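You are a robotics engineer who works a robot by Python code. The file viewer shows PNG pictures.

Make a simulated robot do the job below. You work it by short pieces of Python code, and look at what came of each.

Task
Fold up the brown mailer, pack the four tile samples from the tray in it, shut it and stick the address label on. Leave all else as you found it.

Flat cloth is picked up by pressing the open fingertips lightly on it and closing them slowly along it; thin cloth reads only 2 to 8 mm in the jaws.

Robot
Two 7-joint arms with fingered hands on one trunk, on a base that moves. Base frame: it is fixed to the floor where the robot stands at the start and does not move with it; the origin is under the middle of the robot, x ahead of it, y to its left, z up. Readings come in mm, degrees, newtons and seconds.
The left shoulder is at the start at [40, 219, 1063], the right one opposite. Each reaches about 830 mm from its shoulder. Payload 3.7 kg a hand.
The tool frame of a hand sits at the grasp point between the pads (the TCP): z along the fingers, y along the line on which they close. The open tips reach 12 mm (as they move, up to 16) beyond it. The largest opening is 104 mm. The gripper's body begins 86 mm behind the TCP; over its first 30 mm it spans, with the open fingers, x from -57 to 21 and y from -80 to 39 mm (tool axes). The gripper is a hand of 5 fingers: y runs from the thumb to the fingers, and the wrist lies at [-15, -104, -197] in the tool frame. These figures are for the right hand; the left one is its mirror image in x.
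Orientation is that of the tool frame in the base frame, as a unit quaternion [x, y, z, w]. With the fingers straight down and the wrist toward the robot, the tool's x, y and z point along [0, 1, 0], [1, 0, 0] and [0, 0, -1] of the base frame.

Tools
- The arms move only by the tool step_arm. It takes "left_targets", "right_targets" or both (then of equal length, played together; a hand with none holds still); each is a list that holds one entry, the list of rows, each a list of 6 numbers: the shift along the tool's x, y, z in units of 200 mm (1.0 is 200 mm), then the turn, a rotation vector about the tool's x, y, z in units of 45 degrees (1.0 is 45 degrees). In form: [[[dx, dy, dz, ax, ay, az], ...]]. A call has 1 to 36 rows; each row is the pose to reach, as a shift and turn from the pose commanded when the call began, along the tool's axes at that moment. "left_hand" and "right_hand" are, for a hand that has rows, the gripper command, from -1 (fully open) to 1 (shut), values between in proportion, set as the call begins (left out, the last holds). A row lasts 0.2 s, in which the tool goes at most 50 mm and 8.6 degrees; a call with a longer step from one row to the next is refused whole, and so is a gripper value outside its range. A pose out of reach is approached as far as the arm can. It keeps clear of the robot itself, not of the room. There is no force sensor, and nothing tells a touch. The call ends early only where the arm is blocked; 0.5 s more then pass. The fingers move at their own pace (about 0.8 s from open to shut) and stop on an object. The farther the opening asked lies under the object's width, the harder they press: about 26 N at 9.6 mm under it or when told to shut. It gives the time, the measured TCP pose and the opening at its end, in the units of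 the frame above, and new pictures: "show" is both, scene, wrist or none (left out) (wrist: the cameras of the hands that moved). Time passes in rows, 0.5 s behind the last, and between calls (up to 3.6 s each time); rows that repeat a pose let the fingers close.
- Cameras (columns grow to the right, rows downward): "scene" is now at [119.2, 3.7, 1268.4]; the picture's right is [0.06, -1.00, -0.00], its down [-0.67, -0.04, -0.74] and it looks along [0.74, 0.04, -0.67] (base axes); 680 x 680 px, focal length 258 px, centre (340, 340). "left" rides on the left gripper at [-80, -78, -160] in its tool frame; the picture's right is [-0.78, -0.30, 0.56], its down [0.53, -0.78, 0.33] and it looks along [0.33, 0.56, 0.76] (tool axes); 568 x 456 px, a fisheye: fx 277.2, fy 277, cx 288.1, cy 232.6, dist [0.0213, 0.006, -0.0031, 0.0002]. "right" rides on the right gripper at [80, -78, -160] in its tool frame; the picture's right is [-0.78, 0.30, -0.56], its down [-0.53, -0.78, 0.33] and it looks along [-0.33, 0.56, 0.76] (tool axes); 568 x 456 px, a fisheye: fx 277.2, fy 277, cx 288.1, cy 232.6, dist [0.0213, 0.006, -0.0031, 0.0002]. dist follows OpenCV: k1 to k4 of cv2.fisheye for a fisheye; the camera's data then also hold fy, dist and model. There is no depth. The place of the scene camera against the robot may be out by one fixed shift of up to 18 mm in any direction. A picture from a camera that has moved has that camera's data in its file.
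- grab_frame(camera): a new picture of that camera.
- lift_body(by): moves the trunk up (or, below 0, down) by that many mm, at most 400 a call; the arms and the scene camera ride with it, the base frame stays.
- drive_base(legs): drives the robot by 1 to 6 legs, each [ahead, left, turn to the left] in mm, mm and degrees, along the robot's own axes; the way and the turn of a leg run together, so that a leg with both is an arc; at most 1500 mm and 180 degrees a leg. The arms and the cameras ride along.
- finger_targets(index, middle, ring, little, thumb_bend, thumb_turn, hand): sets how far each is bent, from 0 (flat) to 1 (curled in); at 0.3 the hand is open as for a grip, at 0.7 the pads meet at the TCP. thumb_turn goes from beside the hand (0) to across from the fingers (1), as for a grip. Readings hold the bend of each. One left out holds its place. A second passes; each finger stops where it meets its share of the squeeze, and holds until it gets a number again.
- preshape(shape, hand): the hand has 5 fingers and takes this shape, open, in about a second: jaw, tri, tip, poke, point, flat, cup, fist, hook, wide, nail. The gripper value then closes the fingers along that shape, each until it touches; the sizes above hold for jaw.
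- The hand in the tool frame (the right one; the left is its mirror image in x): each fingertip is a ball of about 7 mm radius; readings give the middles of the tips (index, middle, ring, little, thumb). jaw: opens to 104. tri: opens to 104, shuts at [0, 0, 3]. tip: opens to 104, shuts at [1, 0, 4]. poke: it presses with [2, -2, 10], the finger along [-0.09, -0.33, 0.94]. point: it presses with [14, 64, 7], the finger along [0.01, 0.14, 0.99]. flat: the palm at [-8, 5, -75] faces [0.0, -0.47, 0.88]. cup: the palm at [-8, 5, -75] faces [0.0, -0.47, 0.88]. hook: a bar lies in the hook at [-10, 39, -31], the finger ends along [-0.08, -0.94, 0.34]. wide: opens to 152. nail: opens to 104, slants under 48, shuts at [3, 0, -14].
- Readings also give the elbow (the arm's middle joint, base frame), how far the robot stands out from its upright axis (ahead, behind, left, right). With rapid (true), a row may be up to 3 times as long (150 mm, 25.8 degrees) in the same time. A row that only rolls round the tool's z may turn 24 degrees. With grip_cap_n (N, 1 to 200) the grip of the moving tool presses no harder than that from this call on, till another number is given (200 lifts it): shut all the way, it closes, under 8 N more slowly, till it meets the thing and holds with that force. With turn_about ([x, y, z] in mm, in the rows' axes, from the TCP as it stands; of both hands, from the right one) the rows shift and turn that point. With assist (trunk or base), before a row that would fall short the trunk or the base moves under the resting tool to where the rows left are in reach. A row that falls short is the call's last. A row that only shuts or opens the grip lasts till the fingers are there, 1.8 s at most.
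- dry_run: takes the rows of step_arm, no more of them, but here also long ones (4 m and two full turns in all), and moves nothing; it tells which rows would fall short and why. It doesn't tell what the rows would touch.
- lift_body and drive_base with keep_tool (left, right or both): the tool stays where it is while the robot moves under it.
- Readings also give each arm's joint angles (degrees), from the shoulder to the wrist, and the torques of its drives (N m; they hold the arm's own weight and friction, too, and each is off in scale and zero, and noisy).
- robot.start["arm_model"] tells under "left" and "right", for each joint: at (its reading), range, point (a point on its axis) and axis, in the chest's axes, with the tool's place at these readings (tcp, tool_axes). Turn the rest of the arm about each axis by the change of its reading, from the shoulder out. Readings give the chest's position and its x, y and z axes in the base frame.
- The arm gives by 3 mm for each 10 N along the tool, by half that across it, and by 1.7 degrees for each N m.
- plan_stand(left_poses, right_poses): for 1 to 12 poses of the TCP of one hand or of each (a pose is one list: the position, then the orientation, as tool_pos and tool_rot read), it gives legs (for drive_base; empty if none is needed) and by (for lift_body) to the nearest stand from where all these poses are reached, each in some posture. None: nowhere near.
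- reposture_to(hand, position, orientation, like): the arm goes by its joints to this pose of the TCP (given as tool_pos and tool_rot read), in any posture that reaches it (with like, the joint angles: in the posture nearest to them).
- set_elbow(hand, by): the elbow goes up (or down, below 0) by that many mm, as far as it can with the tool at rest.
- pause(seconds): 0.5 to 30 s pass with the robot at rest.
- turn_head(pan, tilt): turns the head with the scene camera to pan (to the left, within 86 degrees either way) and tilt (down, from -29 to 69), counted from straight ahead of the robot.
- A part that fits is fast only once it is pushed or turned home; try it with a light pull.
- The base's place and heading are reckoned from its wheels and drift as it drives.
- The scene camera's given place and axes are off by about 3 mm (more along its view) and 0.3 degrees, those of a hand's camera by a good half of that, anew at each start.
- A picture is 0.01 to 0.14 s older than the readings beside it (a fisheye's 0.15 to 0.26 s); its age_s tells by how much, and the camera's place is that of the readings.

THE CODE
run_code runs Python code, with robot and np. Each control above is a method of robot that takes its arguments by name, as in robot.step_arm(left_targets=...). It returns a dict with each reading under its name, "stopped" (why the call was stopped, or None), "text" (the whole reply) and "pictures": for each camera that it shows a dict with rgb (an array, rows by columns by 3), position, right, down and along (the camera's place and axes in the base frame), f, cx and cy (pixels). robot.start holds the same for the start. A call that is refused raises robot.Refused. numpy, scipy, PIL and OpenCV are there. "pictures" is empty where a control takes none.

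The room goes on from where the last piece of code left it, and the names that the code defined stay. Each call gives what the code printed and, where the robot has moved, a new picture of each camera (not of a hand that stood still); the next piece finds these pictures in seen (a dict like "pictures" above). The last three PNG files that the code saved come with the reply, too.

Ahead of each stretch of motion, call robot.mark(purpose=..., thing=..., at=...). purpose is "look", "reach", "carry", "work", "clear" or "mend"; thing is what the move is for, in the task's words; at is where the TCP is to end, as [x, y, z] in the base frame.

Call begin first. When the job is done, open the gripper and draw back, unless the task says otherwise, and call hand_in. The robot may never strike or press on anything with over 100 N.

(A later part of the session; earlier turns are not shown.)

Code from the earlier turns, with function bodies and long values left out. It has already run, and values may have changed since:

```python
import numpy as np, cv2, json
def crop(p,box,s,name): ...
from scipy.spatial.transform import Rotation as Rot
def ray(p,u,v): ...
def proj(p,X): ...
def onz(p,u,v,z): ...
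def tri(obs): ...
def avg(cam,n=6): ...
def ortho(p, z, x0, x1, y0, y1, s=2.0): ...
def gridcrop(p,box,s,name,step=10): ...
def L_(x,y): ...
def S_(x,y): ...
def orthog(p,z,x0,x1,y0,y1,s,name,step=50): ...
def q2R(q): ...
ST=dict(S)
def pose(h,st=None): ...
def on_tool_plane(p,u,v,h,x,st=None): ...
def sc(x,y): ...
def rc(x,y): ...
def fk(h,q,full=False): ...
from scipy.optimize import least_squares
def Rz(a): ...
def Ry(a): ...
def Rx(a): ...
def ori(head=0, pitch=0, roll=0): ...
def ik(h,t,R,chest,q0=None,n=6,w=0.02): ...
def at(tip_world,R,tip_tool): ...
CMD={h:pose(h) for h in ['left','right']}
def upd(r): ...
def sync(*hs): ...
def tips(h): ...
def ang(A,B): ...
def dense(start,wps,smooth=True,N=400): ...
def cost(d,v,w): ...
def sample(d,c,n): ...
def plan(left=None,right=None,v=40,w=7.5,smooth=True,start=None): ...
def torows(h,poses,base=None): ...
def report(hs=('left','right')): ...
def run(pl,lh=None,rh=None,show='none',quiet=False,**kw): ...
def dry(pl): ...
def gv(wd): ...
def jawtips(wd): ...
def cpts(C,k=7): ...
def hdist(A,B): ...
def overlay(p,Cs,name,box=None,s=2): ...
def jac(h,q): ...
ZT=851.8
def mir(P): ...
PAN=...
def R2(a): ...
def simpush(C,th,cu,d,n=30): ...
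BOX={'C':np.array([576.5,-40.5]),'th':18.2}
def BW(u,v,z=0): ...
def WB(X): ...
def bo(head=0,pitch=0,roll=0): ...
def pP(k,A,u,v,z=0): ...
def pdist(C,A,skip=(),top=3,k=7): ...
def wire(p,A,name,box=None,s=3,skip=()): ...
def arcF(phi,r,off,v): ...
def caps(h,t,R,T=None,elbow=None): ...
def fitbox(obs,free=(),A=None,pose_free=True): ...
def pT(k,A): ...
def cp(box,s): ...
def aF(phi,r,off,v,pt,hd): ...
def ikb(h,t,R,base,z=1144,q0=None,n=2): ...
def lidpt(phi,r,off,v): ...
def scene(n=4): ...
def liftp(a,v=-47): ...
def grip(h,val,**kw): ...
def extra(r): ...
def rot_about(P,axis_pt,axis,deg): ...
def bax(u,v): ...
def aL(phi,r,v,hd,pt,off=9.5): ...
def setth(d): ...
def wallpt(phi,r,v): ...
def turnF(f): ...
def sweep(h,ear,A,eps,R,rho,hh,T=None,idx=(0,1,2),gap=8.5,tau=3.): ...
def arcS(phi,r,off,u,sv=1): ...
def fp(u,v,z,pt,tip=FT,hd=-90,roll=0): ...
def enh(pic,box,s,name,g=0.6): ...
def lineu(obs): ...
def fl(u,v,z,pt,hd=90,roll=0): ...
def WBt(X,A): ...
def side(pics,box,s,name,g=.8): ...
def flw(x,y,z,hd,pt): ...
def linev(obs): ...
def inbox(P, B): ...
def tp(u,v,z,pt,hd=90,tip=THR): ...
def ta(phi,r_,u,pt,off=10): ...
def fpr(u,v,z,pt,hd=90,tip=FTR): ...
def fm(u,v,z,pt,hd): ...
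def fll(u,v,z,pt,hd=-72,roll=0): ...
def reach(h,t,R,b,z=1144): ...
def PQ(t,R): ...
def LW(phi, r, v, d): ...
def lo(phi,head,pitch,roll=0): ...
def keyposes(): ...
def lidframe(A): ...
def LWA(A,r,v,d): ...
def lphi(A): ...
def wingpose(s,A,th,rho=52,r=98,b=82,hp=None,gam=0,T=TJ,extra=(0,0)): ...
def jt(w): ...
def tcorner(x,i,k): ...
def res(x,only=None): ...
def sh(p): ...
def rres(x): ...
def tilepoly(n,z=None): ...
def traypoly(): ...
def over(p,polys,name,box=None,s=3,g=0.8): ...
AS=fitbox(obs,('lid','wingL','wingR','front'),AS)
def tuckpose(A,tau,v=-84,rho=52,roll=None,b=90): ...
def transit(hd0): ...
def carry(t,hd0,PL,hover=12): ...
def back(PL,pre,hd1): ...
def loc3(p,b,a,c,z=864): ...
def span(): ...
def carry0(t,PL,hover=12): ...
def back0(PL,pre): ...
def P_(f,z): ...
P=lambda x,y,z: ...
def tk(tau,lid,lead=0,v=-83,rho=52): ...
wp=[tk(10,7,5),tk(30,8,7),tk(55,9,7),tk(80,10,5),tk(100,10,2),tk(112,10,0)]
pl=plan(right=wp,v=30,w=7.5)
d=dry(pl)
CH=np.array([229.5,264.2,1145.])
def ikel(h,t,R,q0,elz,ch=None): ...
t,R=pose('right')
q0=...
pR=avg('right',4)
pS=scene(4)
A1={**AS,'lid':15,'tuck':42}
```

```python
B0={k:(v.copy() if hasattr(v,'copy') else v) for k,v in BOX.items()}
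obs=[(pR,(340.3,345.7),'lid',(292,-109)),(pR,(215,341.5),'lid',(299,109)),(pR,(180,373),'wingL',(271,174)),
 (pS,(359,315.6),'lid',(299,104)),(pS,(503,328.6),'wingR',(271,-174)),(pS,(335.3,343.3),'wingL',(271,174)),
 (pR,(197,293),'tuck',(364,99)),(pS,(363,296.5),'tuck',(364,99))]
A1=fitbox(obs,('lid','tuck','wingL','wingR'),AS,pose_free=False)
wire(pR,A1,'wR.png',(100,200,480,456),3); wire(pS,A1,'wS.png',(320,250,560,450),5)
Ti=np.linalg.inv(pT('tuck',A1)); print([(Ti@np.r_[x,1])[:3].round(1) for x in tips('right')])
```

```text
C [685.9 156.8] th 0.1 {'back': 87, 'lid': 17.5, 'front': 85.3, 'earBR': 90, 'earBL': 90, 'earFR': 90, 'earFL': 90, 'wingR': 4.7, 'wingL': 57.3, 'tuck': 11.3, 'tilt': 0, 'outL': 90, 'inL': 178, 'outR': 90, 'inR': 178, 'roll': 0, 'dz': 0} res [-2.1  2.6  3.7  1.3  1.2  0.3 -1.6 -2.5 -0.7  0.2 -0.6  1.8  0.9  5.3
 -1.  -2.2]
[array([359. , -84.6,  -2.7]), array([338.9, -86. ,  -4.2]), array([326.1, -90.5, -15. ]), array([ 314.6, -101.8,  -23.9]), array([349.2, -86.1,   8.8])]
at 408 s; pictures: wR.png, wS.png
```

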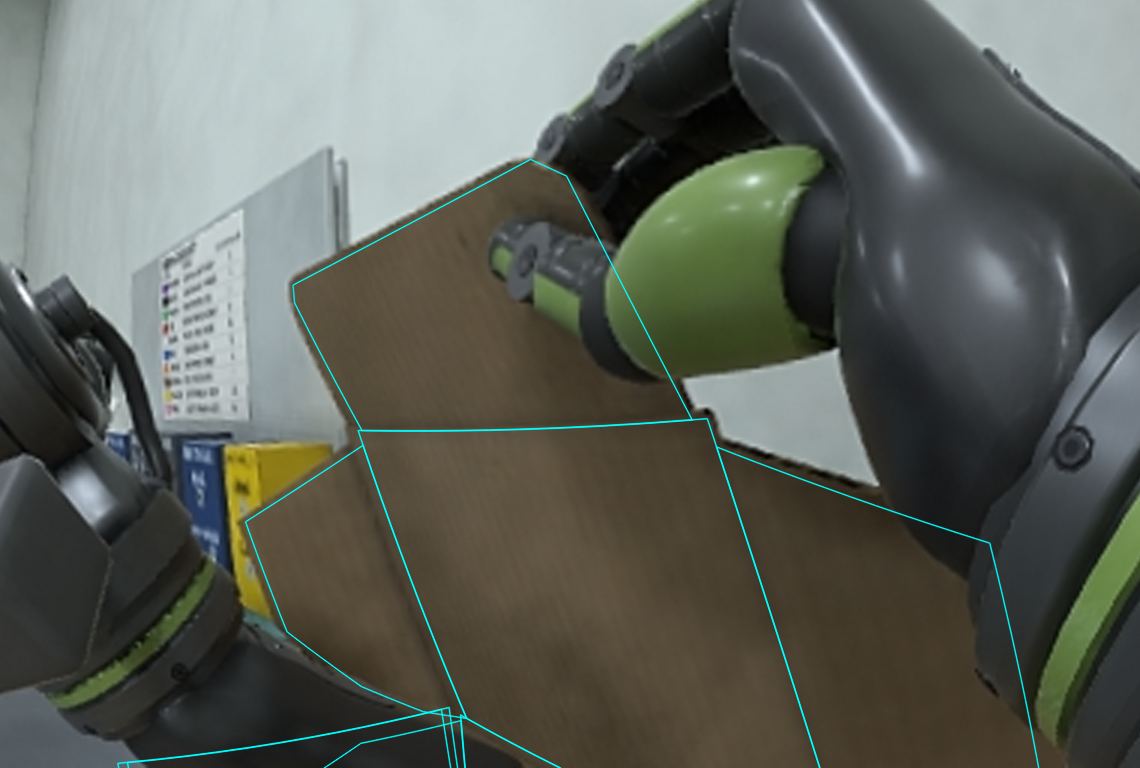

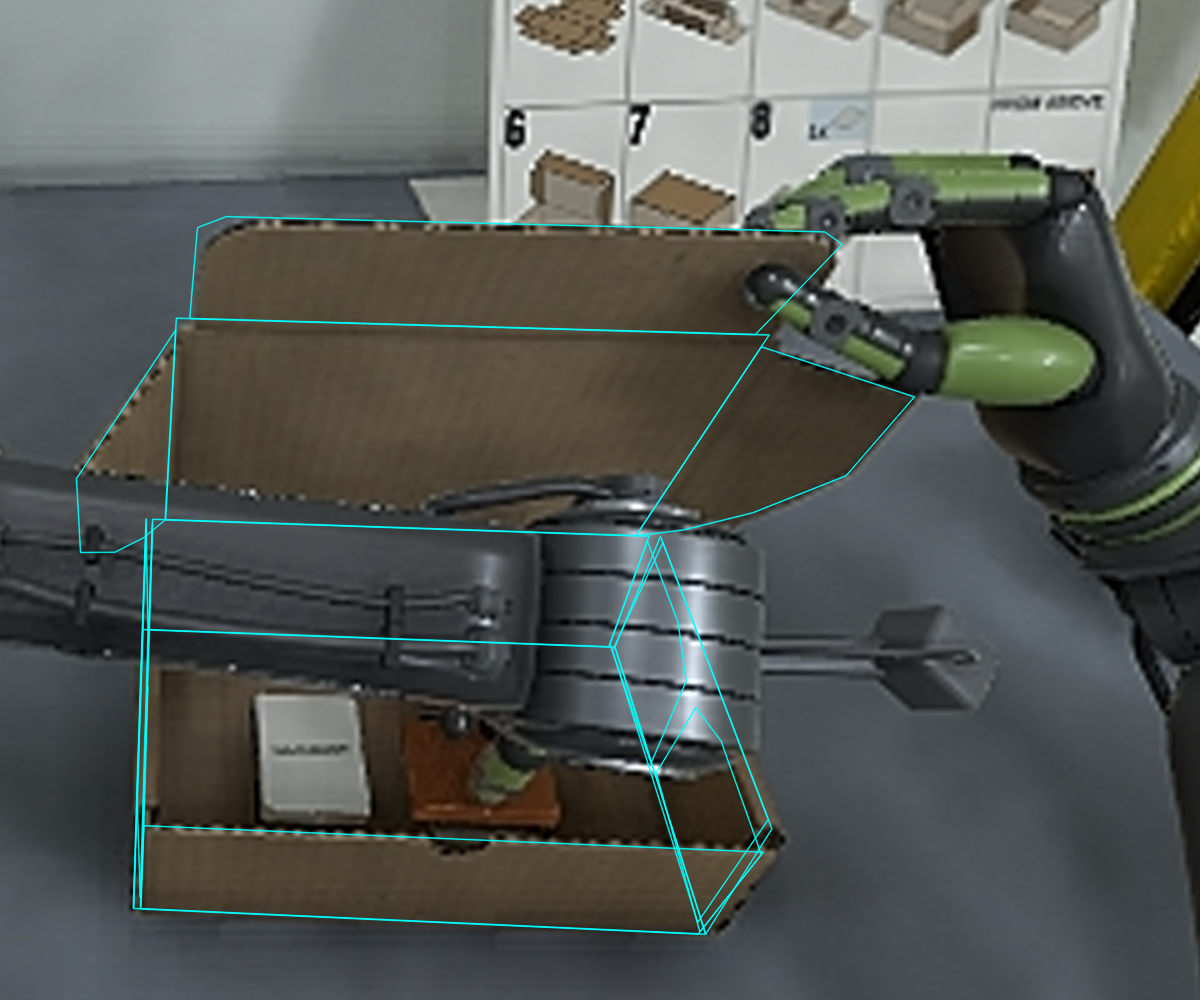

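```python
def ikq(h,t,R,q0,j,val,ch):
    def res(q):
        a,b=fk(h,q); return np.r_[a+ch-t,Rot.from_matrix(b@R.T).as_rotvec()*200,(q[j]-val)*1.0]
    o=least_squares(res,q0); P=fk(h,o.x,True)[2]+ch
    return o.x,np.linalg.norm(o.fun),P[3],P[5]
def tclear(el,wr,sh_=None):
    P=np.linspace(el,wr,20); dx=np.maximum(0,(438.5-0.123*P[:,1])-P[:,0]); return np.hypot(dx,np.maximum(0,P[:,2]-ZT)).min().round()
def tp2(tau,lid,al,tw=0,rho=52,v=-83):
    A={**AS,'lid':lid,'tuck':tau}; X=pP('tuck',A,299+rho,v,-1.25); R=lo(al,90+tw,90); return (X-R[:,2]*3.5,R)
qn=np.array(ST['right_joint angles'])
print('now',tclear(np.array(ST['right_elbow']),np.array([668,-128,1014.])))
for dz in (0,85):
  for tw in (-25,0,20):
    for tau,al in ((60,28),(85,15),(112,28),(112,10),(112,-10)):
        t,R=tp2(tau,10,al,tw); s=''
        for q5 in (138,158):
            q,e,el,wr=ikq('right',t,R,qn,4,q5,CH+[0,0,dz]); s+=f' | {q.round()} e{e:.0f} el{el.round()} clr {tclear(el,wr)}'
        print(dz,tw,tau,al,s)
print(d.keys())
```

```text
now 59.0
0 -25 60 28  | [ 10.  43.   2. 112. 138. -33. -47.] e0 el[ 326. -169.  920.] clr 116.0 | [ 10.  52.  -5. 112. 158. -28. -64.] e0 el[ 321. -202.  956.] clr 140.0
0 -25 85 15  | [  9.  29.   8. 106. 138. -48. -64.] e0 el[ 331. -111.  878.] clr 72.0 | [  8.  41.  -2. 106. 158. -41. -79.] e0 el[ 322. -163.  913.] clr 96.0
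0 -25 112 28  | [  6.  37.   3. 108. 138. -39. -54.] e0 el[ 315. -146.  898.] clr 90.0 | [  6.  47.  -6. 108. 158. -33. -70.] e0 el[ 312. -186.  934.] clr 111.0
0 -25 112 10  | [ 10.  24.   9. 100. 138. -56. -72.] e0 el[338. -85. 865.] clr 50.0 | [  9.  37.  -3. 100. 158. -49. -87.] e0 el[ 329. -143.  898.] clr 73.0
0 -25 112 -10  | [ 17.  14.  15.  89. 138. -76. -89.] e0 el[378. -37. 860.] clr 26.0 | [  16.   29.   -1.   89.  158.  -68. -103.] e0 el[ 361. -108.  884.] clr 49.0
0 0 60 28  | [ 22.  25.   7.  90. 138. -66. -40.] e0 el[396. -89. 889.] clr 55.0 | [ 23.  38.  -8.  90. 158. -59. -54.] e0 el[ 382. -148.  923.] clr 88.0
0 0 85 15  | [ 25.  19.  10.  83. 138. -79. -53.] e0 el[411. -62. 884.] clr 42.0 | [ 24.  34.  -7.  83. 158. -71. -67.] e0 el[ 396. -127.  913.] clr 71.0
0 0 112 28  | [ 20.  22.   7.  85. 138. -72. -46.] e0 el[387. -77. 879.] clr 43.0 | [ 20.  36.  -9.  85. 158. -64. -59.] e0 el[ 376. -138.  911.] clr 70.0
0 0 112 10  | [ 27.  18.  10.  76. 138. -86. -61.] e0 el[421. -53. 886.] clr 39.0 | [ 27.  31.  -9.  76. 158. -78. -74.] e0 el[ 408. -117.  912.] clr 66.0
0 0 112 -10  | [  35.   16.   11.   65.  138. -101.  -78.] e0 el[457. -43. 907.] clr 56.0 | [ 35.  29. -11.  65. 158. -93. -90.] e0 el[ 443. -104.  928.] clr 77.0
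0 20 60 28  | [ 33.  14.  11.  73. 138. -88. -33.] e0 el[450. -32. 898.] clr 46.0 | [ 32.  27.  -8.  73. 158. -80. -45.] e0 el[436. -95. 917.] clr 66.0
0 20 85 15  | [  37.   12.   12.   63.  138. -100.  -46.] e0 el[471. -26. 913.] clr 61.0 | [ 37.  25. -10.  63. 158. -93. -57.] e0 el[458. -84. 928.] clr 76.0
0 20 112 28  | [ 31.  13.  11.  66. 138. -93. -39.] e0 el[445. -30. 894.] clr 42.0 | [ 31.  26.  -9.  66. 158. -86. -50.] e0 el[434. -88. 911.] clr 60.0
0 20 112 10  | [  41.   13.   10.   53.  138. -107.  -54.] e0 el[484. -28. 925.] clr 74.0 | [  41.   24.  -13.   53.  158. -101.  -65.] e0 el[474. -78. 939.] clr 83.0
0 20 112 -10  | [  51.   15.    4.   41.  138. -121.  -74.] e0 el[518. -37. 968.] clr 112.0 | [  52.   23.  -21.   41.  158. -116.  -83.] e0 el[511. -73. 981.] clr 112.0
85 -25 60 28  | [  4.  33.   4. 104. 138. -44. -60.] e0 el[ 305. -127.  967.] clr 148.0 | [  4.  44.  -6. 104. 158. -38. -75.] e0 el[ 303. -172. 1003.] clr 169.0
85 -25 85 15  | [  5.  22.   9.  96. 138. -60. -75.] e0 el[314. -76. 941.] clr 112.0 | [  5.  35.  -4.  96. 158. -52. -90.] e0 el[ 308. -135.  974.] clr 131.0
85 -25 112 28  | [  2.  28.   4.  98. 138. -50. -66.] e0 el[ 300. -106.  954.] clr 122.0 | [  3.  40.  -7.  98. 158. -43. -81.] e0 el[ 300. -155.  988.] clr 139.0
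85 -25 112 10  | [  8.  18.  10.  88. 138. -68. -83.] e0 el[327. -56. 936.] clr 95.0 | [  7.  32.  -5.  88. 158. -60. -96.] e0 el[ 320. -118.  965.] clr 110.0
85 -25 112 -10  | [  16.   12.   15.   75.  138.  -88. -100.] e0 el[370. -26. 939.] clr 85.0 | [  14.   26.   -4.   75.  158.  -80. -112.] e0 el[358. -91. 960.] clr 85.0
85 0 60 28  | [ 18.  21.   7.  80. 138. -76. -51.] e0 el[380. -69. 957.] clr 114.0 | [ 19.  34. -10.  80. 158. -69. -64.] e0 el[ 372. -129.  987.] clr 138.0
85 0 85 15  | [ 22.  17.   9.  71. 138. -89. -65.] e0 el[400. -51. 959.] clr 109.0 | [ 22.  30. -11.  71. 158. -82. -77.] e0 el[ 391. -111.  984.] clr 119.0
85 0 112 28  | [ 18.  19.   7.  72. 138. -82. -57.] e0 el[380. -61. 954.] clr 101.0 | [ 19.  32. -12.  72. 158. -75. -69.] e0 el[ 374. -117.  981.] clr 101.0
85 0 112 10  | [ 26.  17.   8.  61. 138. -96. -73.] e0 el[417. -48. 967.] clr 95.0 | [ 26.  29. -13.  61. 158. -89. -84.] e0 el[ 409. -101.  988.] clr 95.0
85 0 112 -10  | [  34.   17.    6.   49.  138. -111.  -92.] e0 el[456. -47. 993.] clr 100.0 | [  36.   27.  -18.   49.  158. -105. -102.] e0 el[ 450.  -91. 1010.] clr 100.0
85 20 60 28  | [ 31.  13.  10.  59. 138. -98. -44.] e0 el[443. -29. 977.] clr 115.0 | [ 31.  25. -11.  59. 158. -92. -55.] e0 el[434. -82. 993.] clr 115.0
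85 20 85 15  | [  37.   14.    8.   46.  138. -111.  -59.] e0 el[470. -32. 999.] clr 102.0 | [  38.   23.  -16.   46.  158. -106.  -68.] e0 el[ 464.  -73. 1011.] clr 102.0
85 20 112 28  | [  33.   14.    8.   47.  138. -105.  -52.] e0 el[450. -32. 983.] clr 69.0 | [ 33.  23. -14.  47. 158. -99. -61.] e0 el[445. -73. 996.] clr 69.0
85 20 112 10  | [  44.   15.    1.   29.  138. -120.  -72.] e0 el[ 497.  -37. 1027.] clr 83.0 | [  46.   21.  -22.   29.  158. -116.  -78.] e0 el[ 494.  -59. 1035.] clr 83.0
85 20 112 -10  | [  60.   16.  -15.    8.  138. -135. -100.] e5 el[ 542.  -35. 1093.] clr 114.0 | [  60.   17.  -37.    8.  158. -134. -102.] e5 el[ 542.  -35. 1093.] clr 114.0
dict_keys(['stopped', 'text', 'every row is in reach', 'right fingertips at the last pose, as now bent (base frame)', 'pictures'])
at 408 s; pictures: none, as the robot has not moved
```

```python
robot.mark(purpose='mend',thing='tuck flap of the mailer (elbow clearance)',at=pose('right')[0].round().tolist())
r=upd(robot.lift_body(by=85,keep_tool='both')); print(r['stopped'],ST['chest position'],ST['trunk travel left (down, up)'])
report()
```

```text
None [231.3, 263.1, 1228.4] [-468.0, 4.0]
left tcp [673.9 123.5 884.3] err [-0.   0.7  6.5] 0.5 deg w 14.2 q [73, -6, -99, 85, 36, -85, 98] elb [ 570.  427. 1134.]
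   tips tool [[-9.1, 14.1, 4.3], [7.6, 13.7, 4.2], [24.5, -7.1, -55.0], [36.0, -8.0, -61.9], [-0.3, -13.8, 2.6]] tq [10.64, -0.57, 5.62, -0.46, -0.45, -0.42, -0.13]
right tcp [ 706.3   67.1 1114.4] err [ 1.2 -0.9 -0.8] 0.2 deg w 0.0 q [19, 22, 6, 83, 139, -73, -50] elb [385. -76. 957.]
   tips tool [[5.3, 12.4, 4.9], [-11.1, 0.3, 4.4], [-27.9, 1.4, -1.6], [-42.5, 1.9, -12.8], [4.8, -4.2, 2.6]] tq [7.56, 6.64, 1.69, 4.08, -0.46, 0.58, -0.46]
at 410 s; pictures: scene
```

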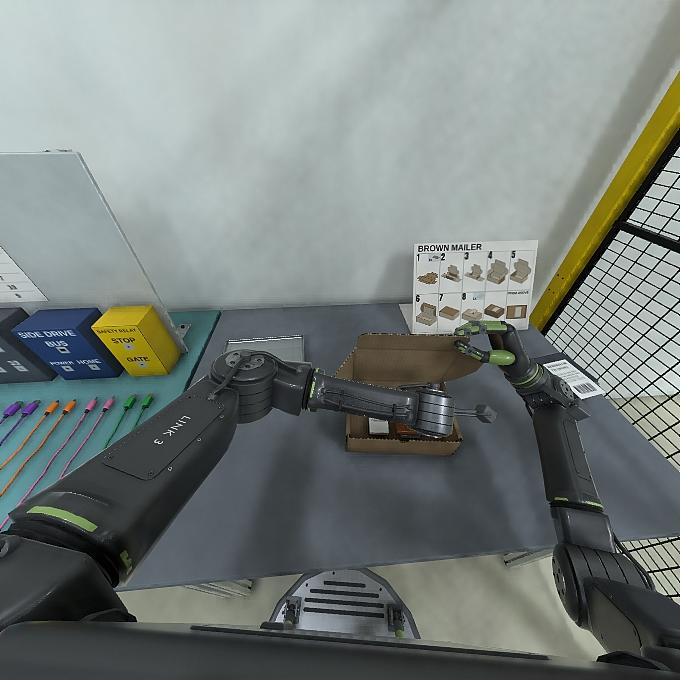

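```python
CH=np.array(ST['chest position'])
wp=[tp2(35,13,28),tp2(55,11,26),tp2(72,10,21)]
print([WB(w[0]).round(1) for w in wp],WB(CMD['right'][0]).round(1))
pl=plan(right=wp,v=6,w=4); d=dry(pl); print(d['text'][:60],len(pl['right']))
assert 'every row' in d['text']
robot.mark(purpose='work',thing='tuck flap of the mailer',at=wp[-1][0].round().tolist())
r=run(pl,show='wrist'); report(['left'])
```

```text
[array([ 18.3, -86.5, 258.3]), array([ 13.6, -86.5, 246.2]), array([ 11.1, -86.5, 232.9])] [ 19.1 -88.8 260.9]
7 rows; every row is in reach
right fingertips at the last pose, as now bent (base frame): [[700.0, 74.0, 1098.0], [711.0, 73.0, 1081.0], [726.0, 68.0, 1076.0], [740.0, 56.0, 1071.0], [694.0, 71.0, 1083.0]]
every row is in reach
right fingertips at the last pose, as  7
right tcp [ 698.4   68.9 1091.7] err [ 1.3 -1.4  4.5] 0.9 deg w 0.0 q [20, 19, 7, 77, 140, -82, -59] elb [392. -63. 958.]
   tips tool [[6.4, 15.9, 6.6], [-10.4, 2.1, 4.0], [-27.9, 1.4, -1.6], [-42.5, 1.9, -12.8], [8.4, 2.4, -0.1]] tq [4.23, 5.45, 0.96, 1.81, -1.32, 0.43, -0.61]
left tcp [673.8 123.8 884.6] err [-0.1  1.   6.8] 0.4 deg w 14.9 q [73, -6, -99, 85, 36, -85, 98] elb [ 570.  427. 1134.]
   tips tool [[-9.4, 14.4, 3.1], [7.6, 13.7, 4.2], [24.5, -7.1, -55.0], [36.0, -8.0, -61.9], [0.7, -15.3, 3.7]] tq [10.22, -1.6, 5.6, -0.77, -0.39, -0.48, -0.16]
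at 412 s; pictures: scene, right
```

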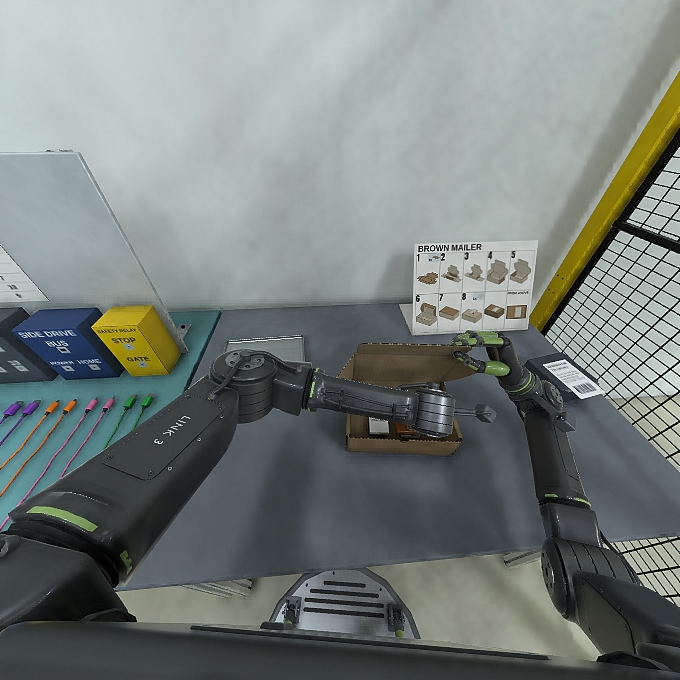

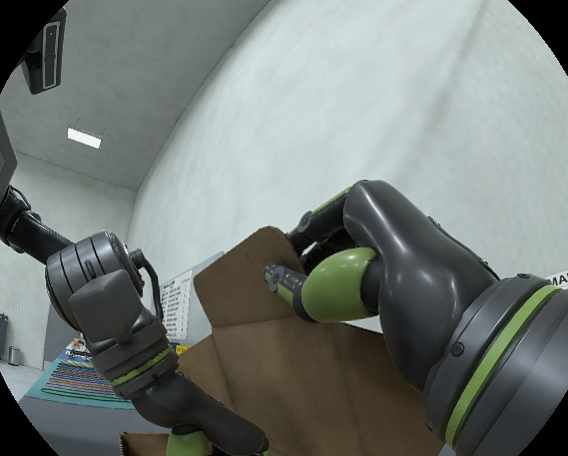

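```python
pR=avg('right',4); pS=scene(4)
A2={**AS,'lid':18,'tuck':18}
wire(pR,A2,'wR.png',(100,180,480,456),3); wire(pS,A2,'wS.png',(320,300,540,470),5)
```

```text
at 412 s; pictures: wR.png, wS.png
```

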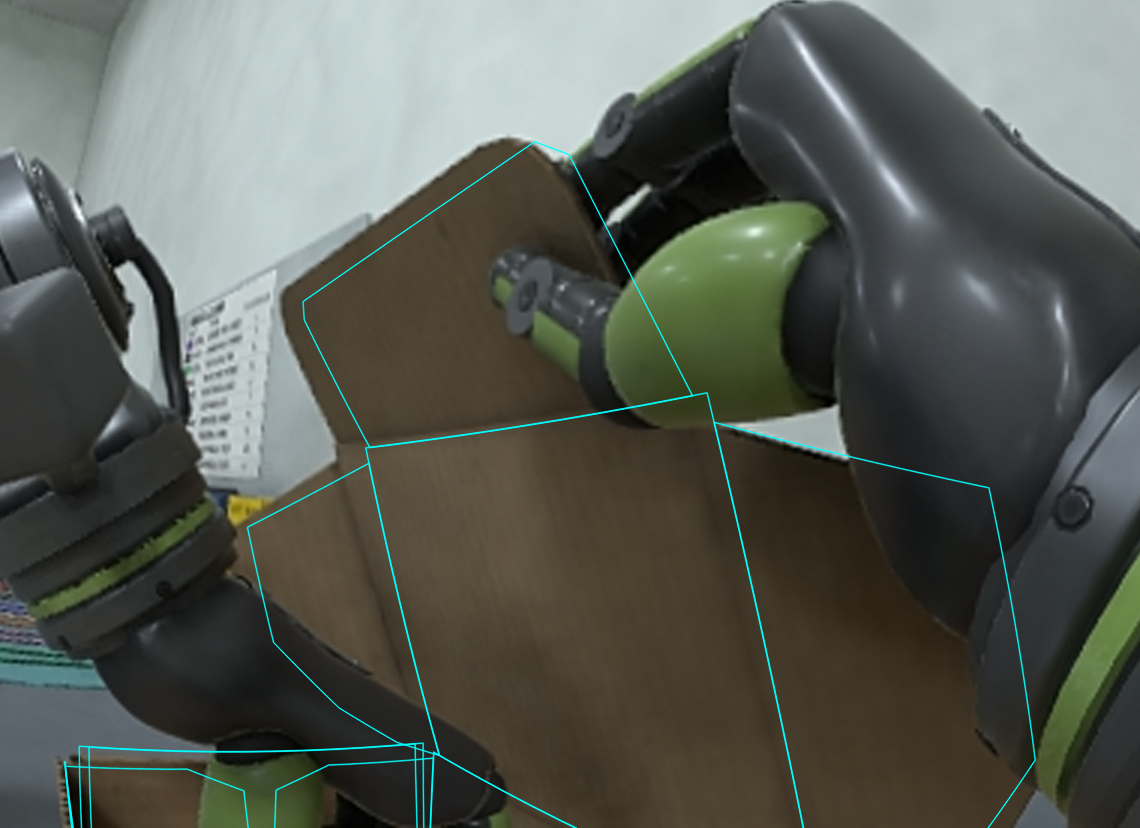

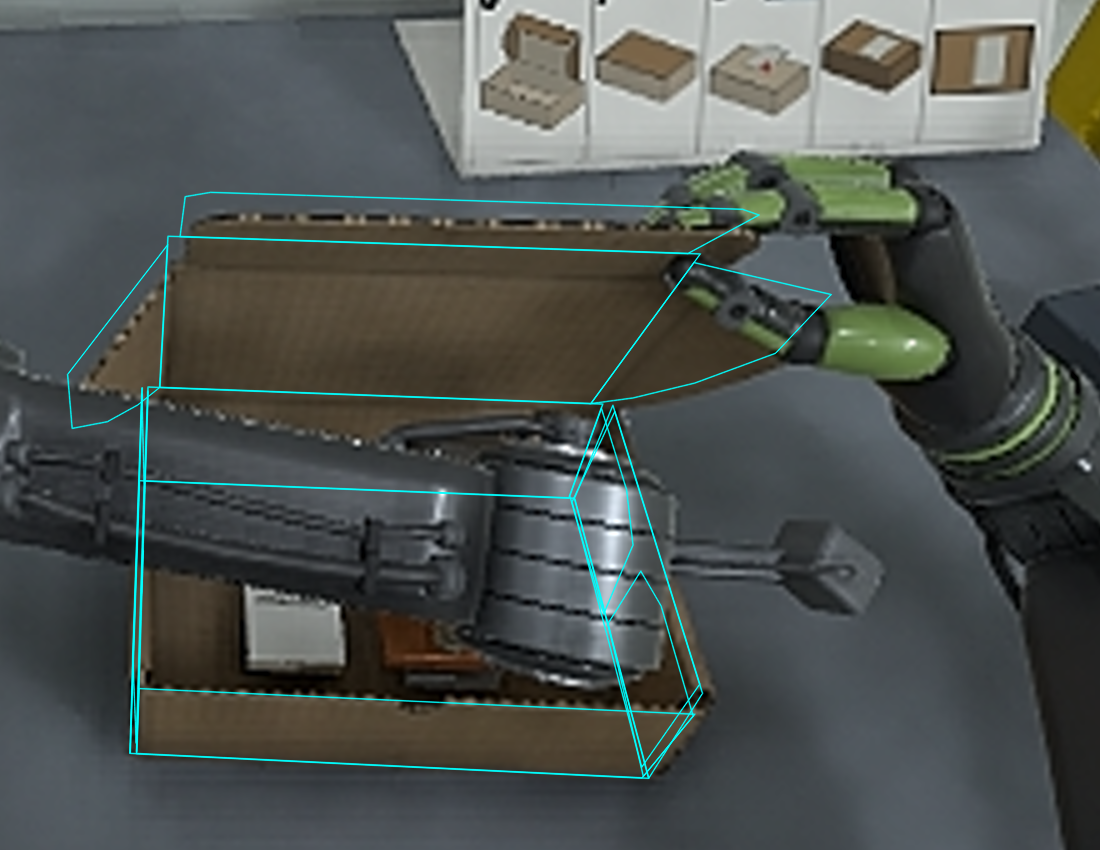

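```python
from scipy.optimize import brentq
WC=45; TC=jt(WC); print(TC)
def camR(phi,al,tw):
    ax=Rz(BOX['th'])@np.array([-np.cos(np.radians(phi)),0,np.sin(np.radians(phi))])
    return Rot.from_rotvec(ax*np.radians(-tw)).as_matrix()@lo(al,90,90)
def inner(A,X):
    L=(np.linalg.inv(pT('lid',A))@np.r_[X,1])[:3]; K=(np.linalg.inv(pT('tuck',A))@np.r_[X,1])[:3]
    return min(L[2],K[2]),L,K
def cam(phi,tau,b,tw,al=None,v=-84,dx=7,extra=0):
    A={**AS,'lid':93-phi,'tuck':tau}; X=pP('tuck',A,299+b,v,-9.5+extra); T=TC.copy(); T[4,0]+=dx
    def f(al):
        R=camR(phi,al,tw); t=X-R@T[0]; return inner(A,t+R@T[4])[0]-8
    if al is None: al=brentq(f,phi-tau-100,phi-tau-10) if tau<70 else brentq(f,phi-90-80,phi-90)
    R=camR(phi,al,tw); t=X-R@T[0]
    return (t,R),A,al,T,inner(A,t+R@T[4])
CL=caps('left',*pose('left'),T=np.array(ST['left_fingertips']),elbow=ST['left_elbow'])
qn=np.array(ST['right_joint angles'])
for phi,tau,b,tw,al,dx in ((82,5,60,0,None,2),(92,20,60,0,None,6),(100,35,60,5,None,7),(105,50,58,12,None,7),(108,65,55,20,None,7),(108,80,52,30,None,6),(100,95,52,32,-15,0),(90,110,52,32,-10,0)):
    (t,R),A,al,T,(dd,L,K)=cam(phi,tau,b,tw,al,dx=dx)
    q,e,el,wr=ikq('right',t,R,qn,4,140,CH); C=caps('right',t,R,T)
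    print(phi,tau,'al %.0f'%al,WB(t).round(),'thumb',(L-[151,0,0]).round(),q.round(),'e%.0f'%e,tclear(el,wr),hdist(C,CL),pdist(C,A,top=4))
```

```text
[[  6.          29.5          4.        ]
 [-11.          29.5          4.        ]
 [-27.43269231  30.5          0.        ]
 [-42.43269231  30.33653846 -12.        ]
 [  0.         -30.5          3.3       ]]
82 5 al 8 [ 57. -88. 252.] thumb [150. -85.   8.] [ 35.  19.   4.  57. 140. -93. -72.] e0 145.0 (99.2, 'th', 'back') [(-0.5, 'tuck', 'f0'), (0.3, 'lid', 'th'), (0.4, 'wingR', 'thenar'), (115.2, 'outR', 'wrist')]
92 20 al -1 [ 82. -88. 253.] thumb [148. -85.   8.] [  47.   18.   -0.   38.  140. -104.  -85.] e0 152.0 (114.1, 'th', 'back') [(-1.9, 'wingR', 'thenar'), (-1.1, 'lid', 'th'), (-0.5, 'tuck', 'f0'), (119.1, 'outR', 'wrist')]
100 35 al -9 [ 99. -89. 251.] thumb [146. -86.   8.] [  53.   19.   -5.   28.  140. -108.  -98.] e0 156.0 (124.1, 'th', 'back') [(-0.7, 'lid', 'th'), (-0.6, 'wingR', 'th'), (-0.5, 'tuck', 'f0'), (125.7, 'outR', 'wrist')]
105 50 al -17 [106. -92. 245.] thumb [141. -91.   8.] [  53.   21.   -7.   30.  140. -106. -108.] e0 163.0 (128.4, 'th', 'back') [(-0.6, 'tuck', 'f0'), (-0.0, 'lid', 'th'), (1.2, 'wingR', 'th'), (122.3, 'outR', 'cam')]
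108 65 al -25 [107. -96. 237.] thumb [136. -99.   8.] [  48.   24.   -9.   40.  140. -101. -116.] e0 174.0 (130.1, 'th', 'back') [(-0.5, 'tuck', 'f0'), (0.0, 'lid', 'th'), (1.9, 'wingR', 'th'), (121.5, 'outR', 'cam')]
108 80 al -36 [ 101. -101.  230.] thumb [ 131. -109.    8.] [  41.   30.  -11.   55.  140.  -91. -124.] e0 181.0 (117.6, 'palm', 'cam') [(-0.5, 'tuck', 'f0'), (0.0, 'lid', 'th'), (0.0, 'wingR', 'th'), (118.6, 'outR', 'th')]
100 95 al -15 [ 63. -97. 209.] thumb [ 101. -101.   27.] [  21.   24.    3.   74.  140.  -77. -108.] e0 118.0 (79.3, 'palm', 'cam') [(-0.5, 'tuck', 'f0'), (18.9, 'lid', 'th'), (20.0, 'wingR', 'th'), (80.0, 'outR', 'cam')]
90 110 al -10 [ 35. -93. 186.] thumb [ 81. -93.  39.] [  14.   17.   10.   77.  140.  -79. -106.] e0 88.0 (48.0, 'palm', 'cam') [(-2.8, 'tuck', 'f2'), (15.4, 'wingR', 'f3'), (16.8, 'lid', 'f3'), (60.7, 'outR', 'thenar')]
at 412 s; pictures: none, as the robot has not moved
```

```python
WC=42; TC=jt(WC)
S=[(82,5,56,0,2),(90,20,56,3,6),(96,35,56,10,7),(100,50,55,17,7),(101,65,53,24,7),(100,80,51,30,6),(97,95,50,33,4),(94,110,50,35,3)]
CW=[]
for phi,tau,b,tw,dx in S:
    (t,R),A,al,T,(dd,L,K)=cam(phi,tau,b,tw,None,v=-80+tw*0.15,dx=dx,extra=min(3,tau/12)); CW.append((t,R))
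    q,e,el,wr=ikq('right',t,R,qn,4,140,CH); C=caps('right',t,R,T)
    print(phi,tau,'al %.0f'%al,WB(t).round(),'thumb',(L-[151,0,0]).round(),q.round(),'e%.0f'%e,tclear(el,wr),hdist(C,CL)[0],pdist(C,A,top=4))
pl=plan(right=CW,v=14,w=5); d=dry(pl); print(d['text'][:200],len(pl['right']))
```

```text
82 5 al 8 [ 57. -84. 249.] thumb [149. -81.   8.] [ 35.  18.   3.  58. 140. -92. -72.] e0 143.0 97.0 [(-2.3, 'wingR', 'thenar'), (-0.9, 'tuck', 'f0'), (0.1, 'lid', 'th'), (110.6, 'outR', 'wrist')]
90 20 al -4 [ 76. -84. 251.] thumb [146. -80.   8.] [  43.   18.    1.   45.  140. -101.  -87.] e0 150.0 108.8 [(-3.9, 'wingR', 'thenar'), (-2.2, 'tuck', 'f0'), (-0.7, 'lid', 'th'), (114.4, 'outR', 'wrist')]
96 35 al -15 [ 86. -85. 249.] thumb [144. -83.   8.] [  45.   19.   -1.   43.  140. -102. -100.] e0 158.0 113.7 [(-4.1, 'tuck', 'f0'), (-0.2, 'wingR', 'thenar'), (-0.0, 'lid', 'th'), (114.6, 'outR', 'cam')]
100 50 al -25 [ 90. -87. 244.] thumb [141. -87.   8.] [  44.   22.   -4.   46.  140. -100. -112.] e0 169.0 118.2 [(-4.7, 'tuck', 'f0'), (-0.0, 'lid', 'th'), (2.8, 'wingR', 'th'), (110.7, 'outR', 'cam')]
101 65 al -36 [ 87. -90. 238.] thumb [137. -94.   8.] [  41.   26.   -7.   53.  140.  -97. -123.] e0 175.0 109.0 [(-4.0, 'tuck', 'f0'), (0.0, 'lid', 'th'), (3.3, 'wingR', 'th'), (111.0, 'outR', 'cam')]
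100 80 al -47 [ 79. -92. 231.] thumb [ 132. -100.    8.] [  37.   30.  -10.   61.  140.  -93. -133.] e0 171.0 89.3 [(-3.5, 'tuck', 'f0'), (-0.0, 'lid', 'th'), (2.5, 'wingR', 'th'), (113.1, 'outR', 'cam')]
97 95 al -54 [ 68. -93. 219.] thumb [ 125. -103.    8.] [  33.   32.  -10.   66.  140.  -91. -141.] e0 165.0 69.7 [(-3.5, 'tuck', 'f0'), (-0.0, 'lid', 'th'), (1.6, 'wingR', 'th'), (110.9, 'outR', 'thenar')]
94 110 al -56 [ 60. -94. 205.] thumb [ 111. -104.    8.] [  29.   32.   -9.   69.  140.  -89. -144.] e0 154.0 55.9 [(-3.5, 'tuck', 'f0'), (0.0, 'lid', 'th'), (1.1, 'wingR', 'th'), (96.1, 'outR', 'thenar')]
21 rows; every row is in reach
right fingertips at the last pose, as now bent (base frame): [[738.0, 77.0, 1059.0], [755.0, 63.0, 1067.0], [760.0, 54.0, 1080.0], [760.0, 40.0, 1093.0], [743.0, 66.0, 1050.0]]
every row is in reach
right fingertips at the last pose, as now bent (base frame): [[738.0, 77.0, 1059.0], [755.0, 63.0, 1067.0], [760.0, 54.0, 1080.0], [760.0, 40.0, 1093.0], [743.0, 66.0, 1050.0]] 21
at 412 s; pictures: scene
```

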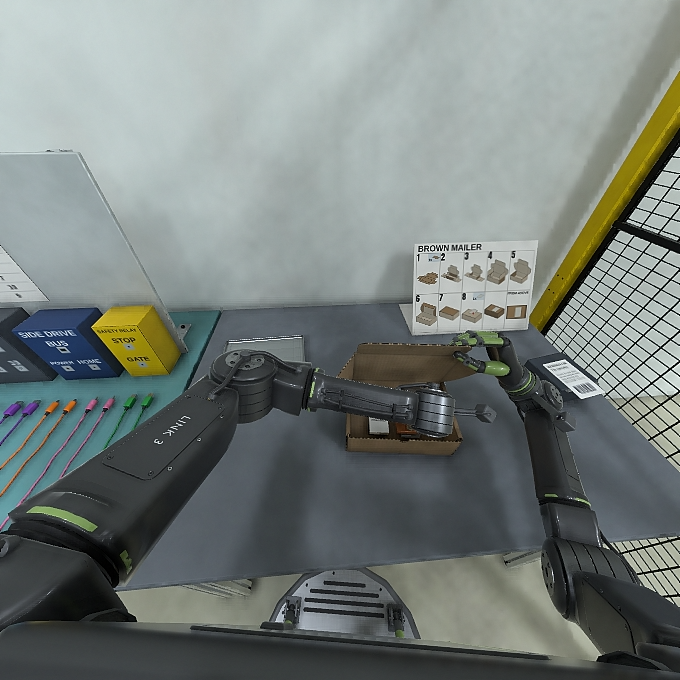

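```python
pl=plan(right=CW[:4],v=14,w=5)
robot.mark(purpose='work',thing='tuck flap of the mailer',at=CW[3][0].round().tolist())
r=run(pl,rh=gv(WC),grip_cap_n=200); report(['left'])
pR=avg('right',4); pS=scene(4)
A2={**AS,'lid':-7,'tuck':50}
wire(pR,A2,'wR.png',(100,150,480,456),3); wire(pS,A2,'wS.png',(320,270,540,470),5)
```

```text
right tcp [ 779.7   69.  1097.1] err [ 3.4 -0.6 -1.6] 0.6 deg w 38.8 q [44, 17, 7, 47, 129, -104, -107] elb [ 496.  -51. 1025.]
   tips tool [[4.8, 29.8, 4.4], [-10.6, 27.2, 3.7], [-28.4, 28.4, -0.3], [-42.3, 30.1, -11.8], [5.9, -22.3, 2.0]] tq [12.1, 3.39, 1.09, 6.43, 0.08, 0.66, -0.51]
left tcp [675.  123.  886.8] err [1.1 0.2 9. ] 0.4 deg w 14.6 q [73, -6, -100, 86, 36, -85, 99] elb [ 569.  433. 1131.]
   tips tool [[-9.4, 13.9, 4.2], [9.5, 14.2, 3.0], [25.2, -7.6, -56.2], [36.0, -8.0, -61.9], [0.7, -15.3, 3.7]] tq [9.99, -0.83, 5.52, 0.03, -0.22, -0.48, -0.15]
at 416 s; pictures: scene, right, wR.png, wS.png
```

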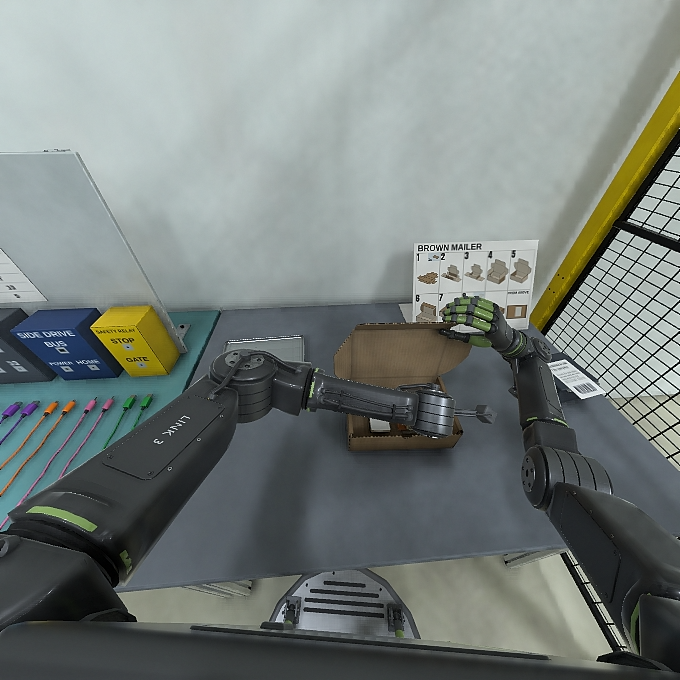

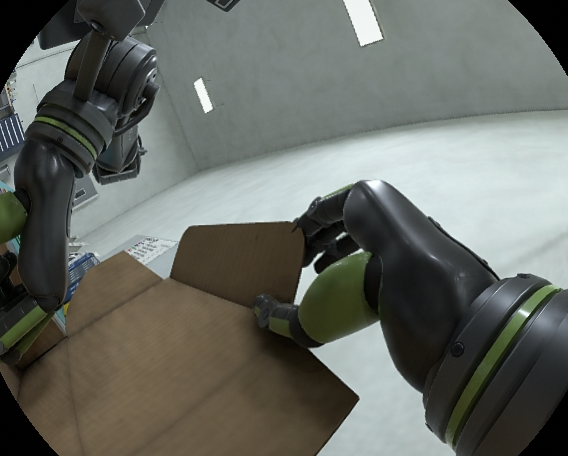

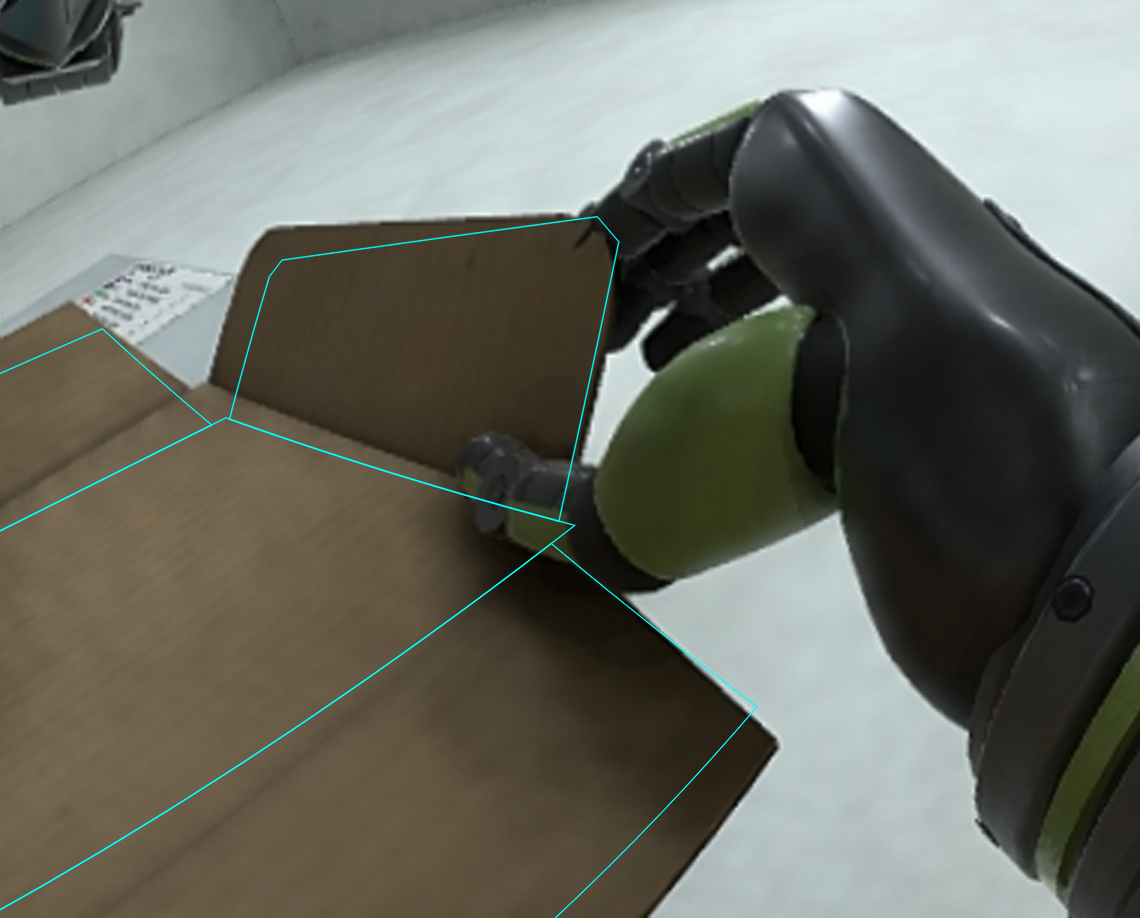

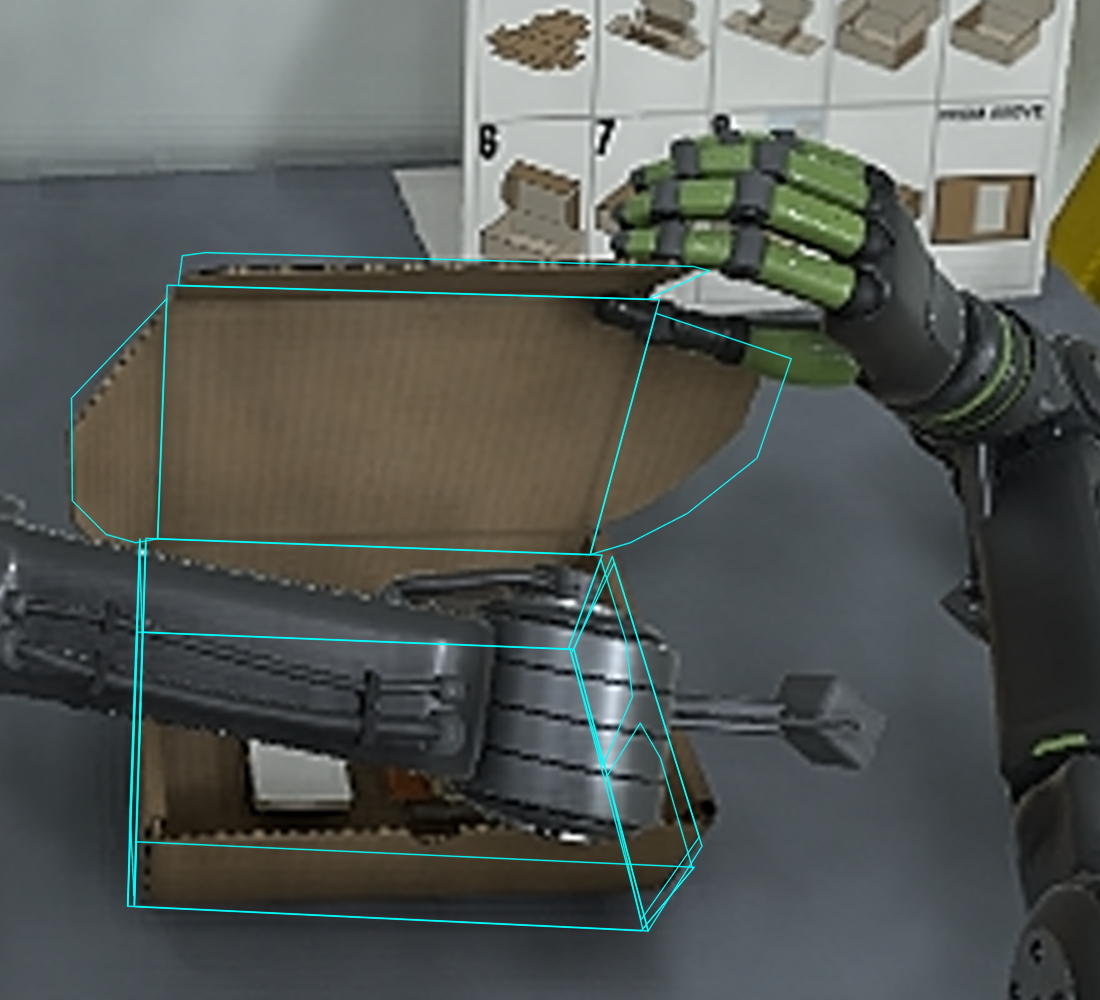

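```python
pL=avg('left',4)
enh(pS,(330,390,480,470),8,'e1.png')
wire(pL,A2,'wL.png',None,2)
print(PAN['front'],PAN['outR'],PAN['outL'])
```

```text
[(-149, -115), (-76, -115), (-76, 115), (-149, 115)] [(-76, -197), (76, -197), (76, -118), (-76, -118)] [(-76, 118), (76, 118), (76, 197), (-76, 197)]
at 416 s; pictures: e1.png, wL.png
```

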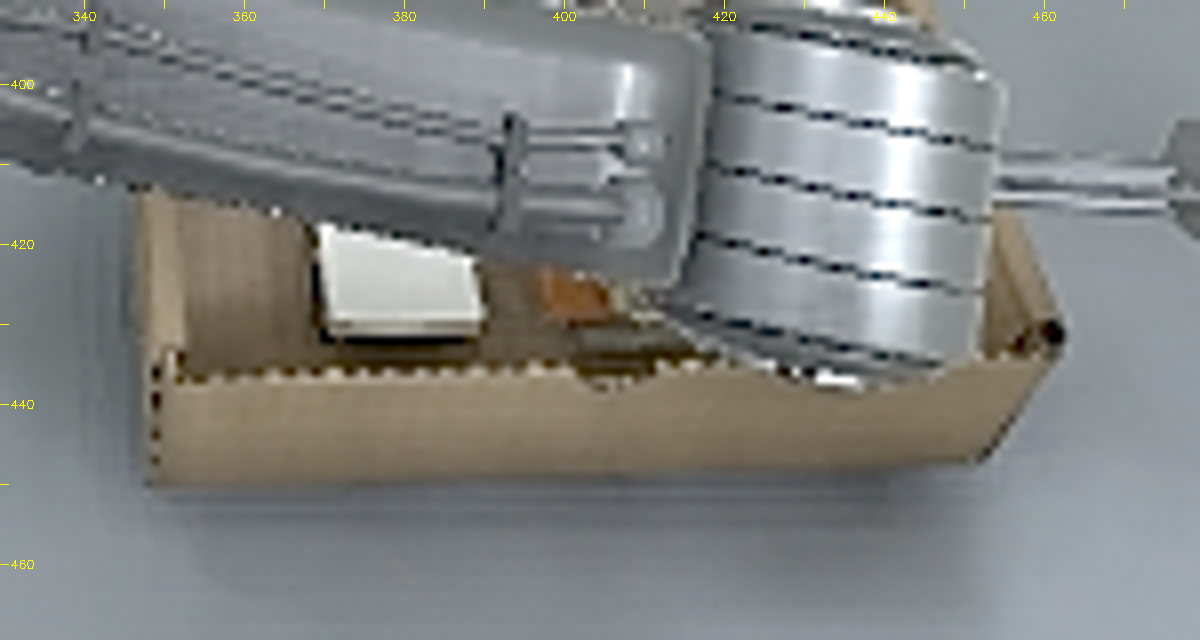

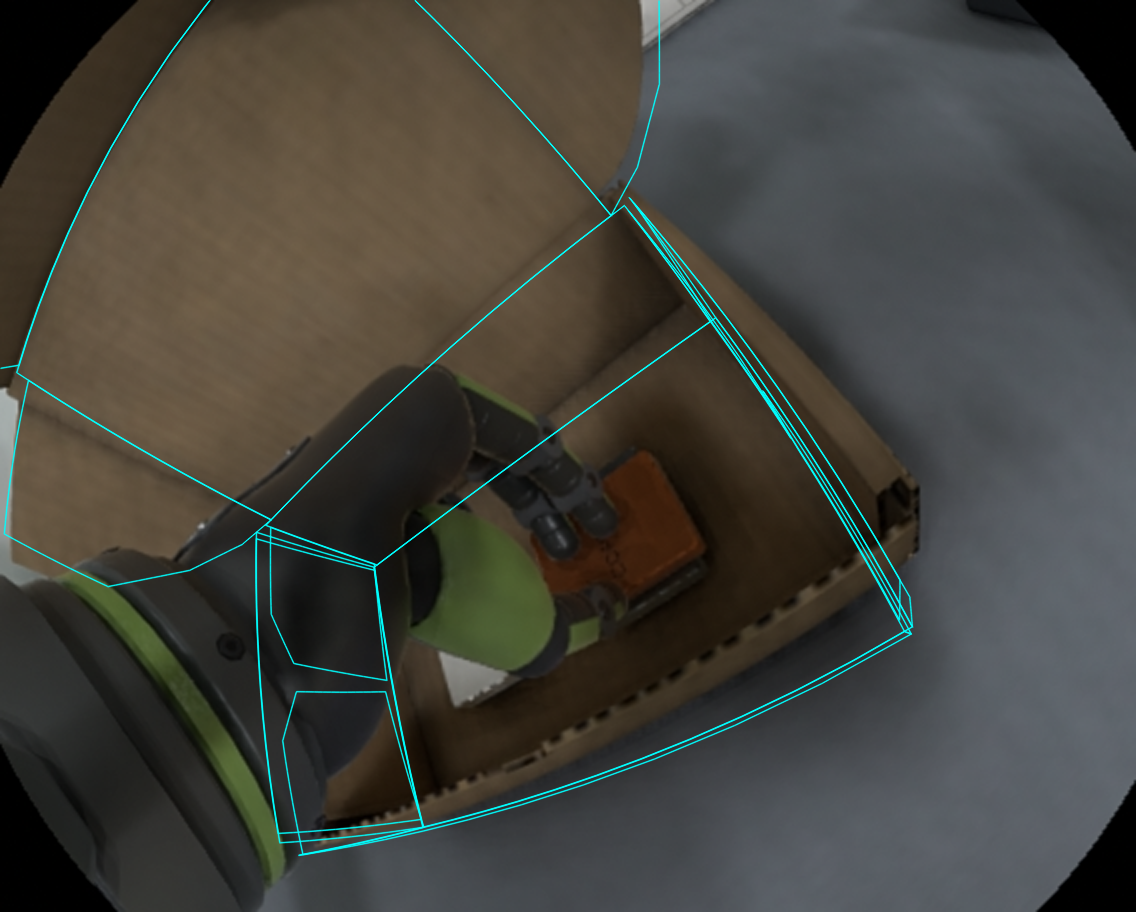

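```python
obs=[(pS,(348,450),'base',(-76,118,-2.5)),(pS,(452.3,447.5),'base',(-76,-118,-2.5)),(pS,(349,436.5),'front',(-149,115)),(pS,(461,433.3),'front',(-149,-115)),
 (pL,(305,97),'lid',(151,-109)),(pL,(341,151),'base',(76,-111)),(pL,(456,266),'front',(-149,-115)),
 (pR,(168.3,277.7),'lid',(299,109)),(pR,(125,250.7),'wingL',(271,174)),(pR,(188.3,227.3),'tuck',(364,99)),(pR,(359,398.3),'wingR',(271,-174))]
A2=fitbox(obs,('lid','tuck','wingL','wingR','tilt','front'),A2)
wire(pR,A2,'wR.png',(0,150,480,456),3); wire(pS,A2,'wS.png',(320,270,540,470),5); wire(pL,A2,'wL.png',None,2)
for k in('lid','tuck'):
    Ti=np.linalg.inv(pT(k,A2)); print([(Ti@np.r_[x,1])[:3].round(1) for x in tips('right')[[0,1,4]]])
```

```text
C [695.7 150.5] th 3.5 {'back': 87, 'lid': -1.1, 'front': 88.2, 'earBR': 90, 'earBL': 90, 'earFR': 90, 'earFL': 90, 'wingR': -7.8, 'wingL': 50.8, 'tuck': 41.5, 'tilt': -1.4, 'outL': 90, 'inL': 178, 'outR': 90, 'inR': 178, 'roll': 0, 'dz': 0} res [ 1.7  0.8 -1.4  2.2  3.   0.  -0.7  2.1 -5.1  0.4  3.5 -0.1 -0.9  0.1
  0.8 -1.2 -0.1  0.  -0.3  0.6  1.8 -0.2]
[array([342.9, -75.4,  22. ]), array([347.6, -81. ,   8.2]), array([296.1, -87. ,   2. ])]
[array([346.4, -75.4, -12.6]), array([340.8, -81. , -26.1]), array([298.2, -87. ,   3.5])]
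at 416 s; pictures: wR.png, wS.png, wL.png
```

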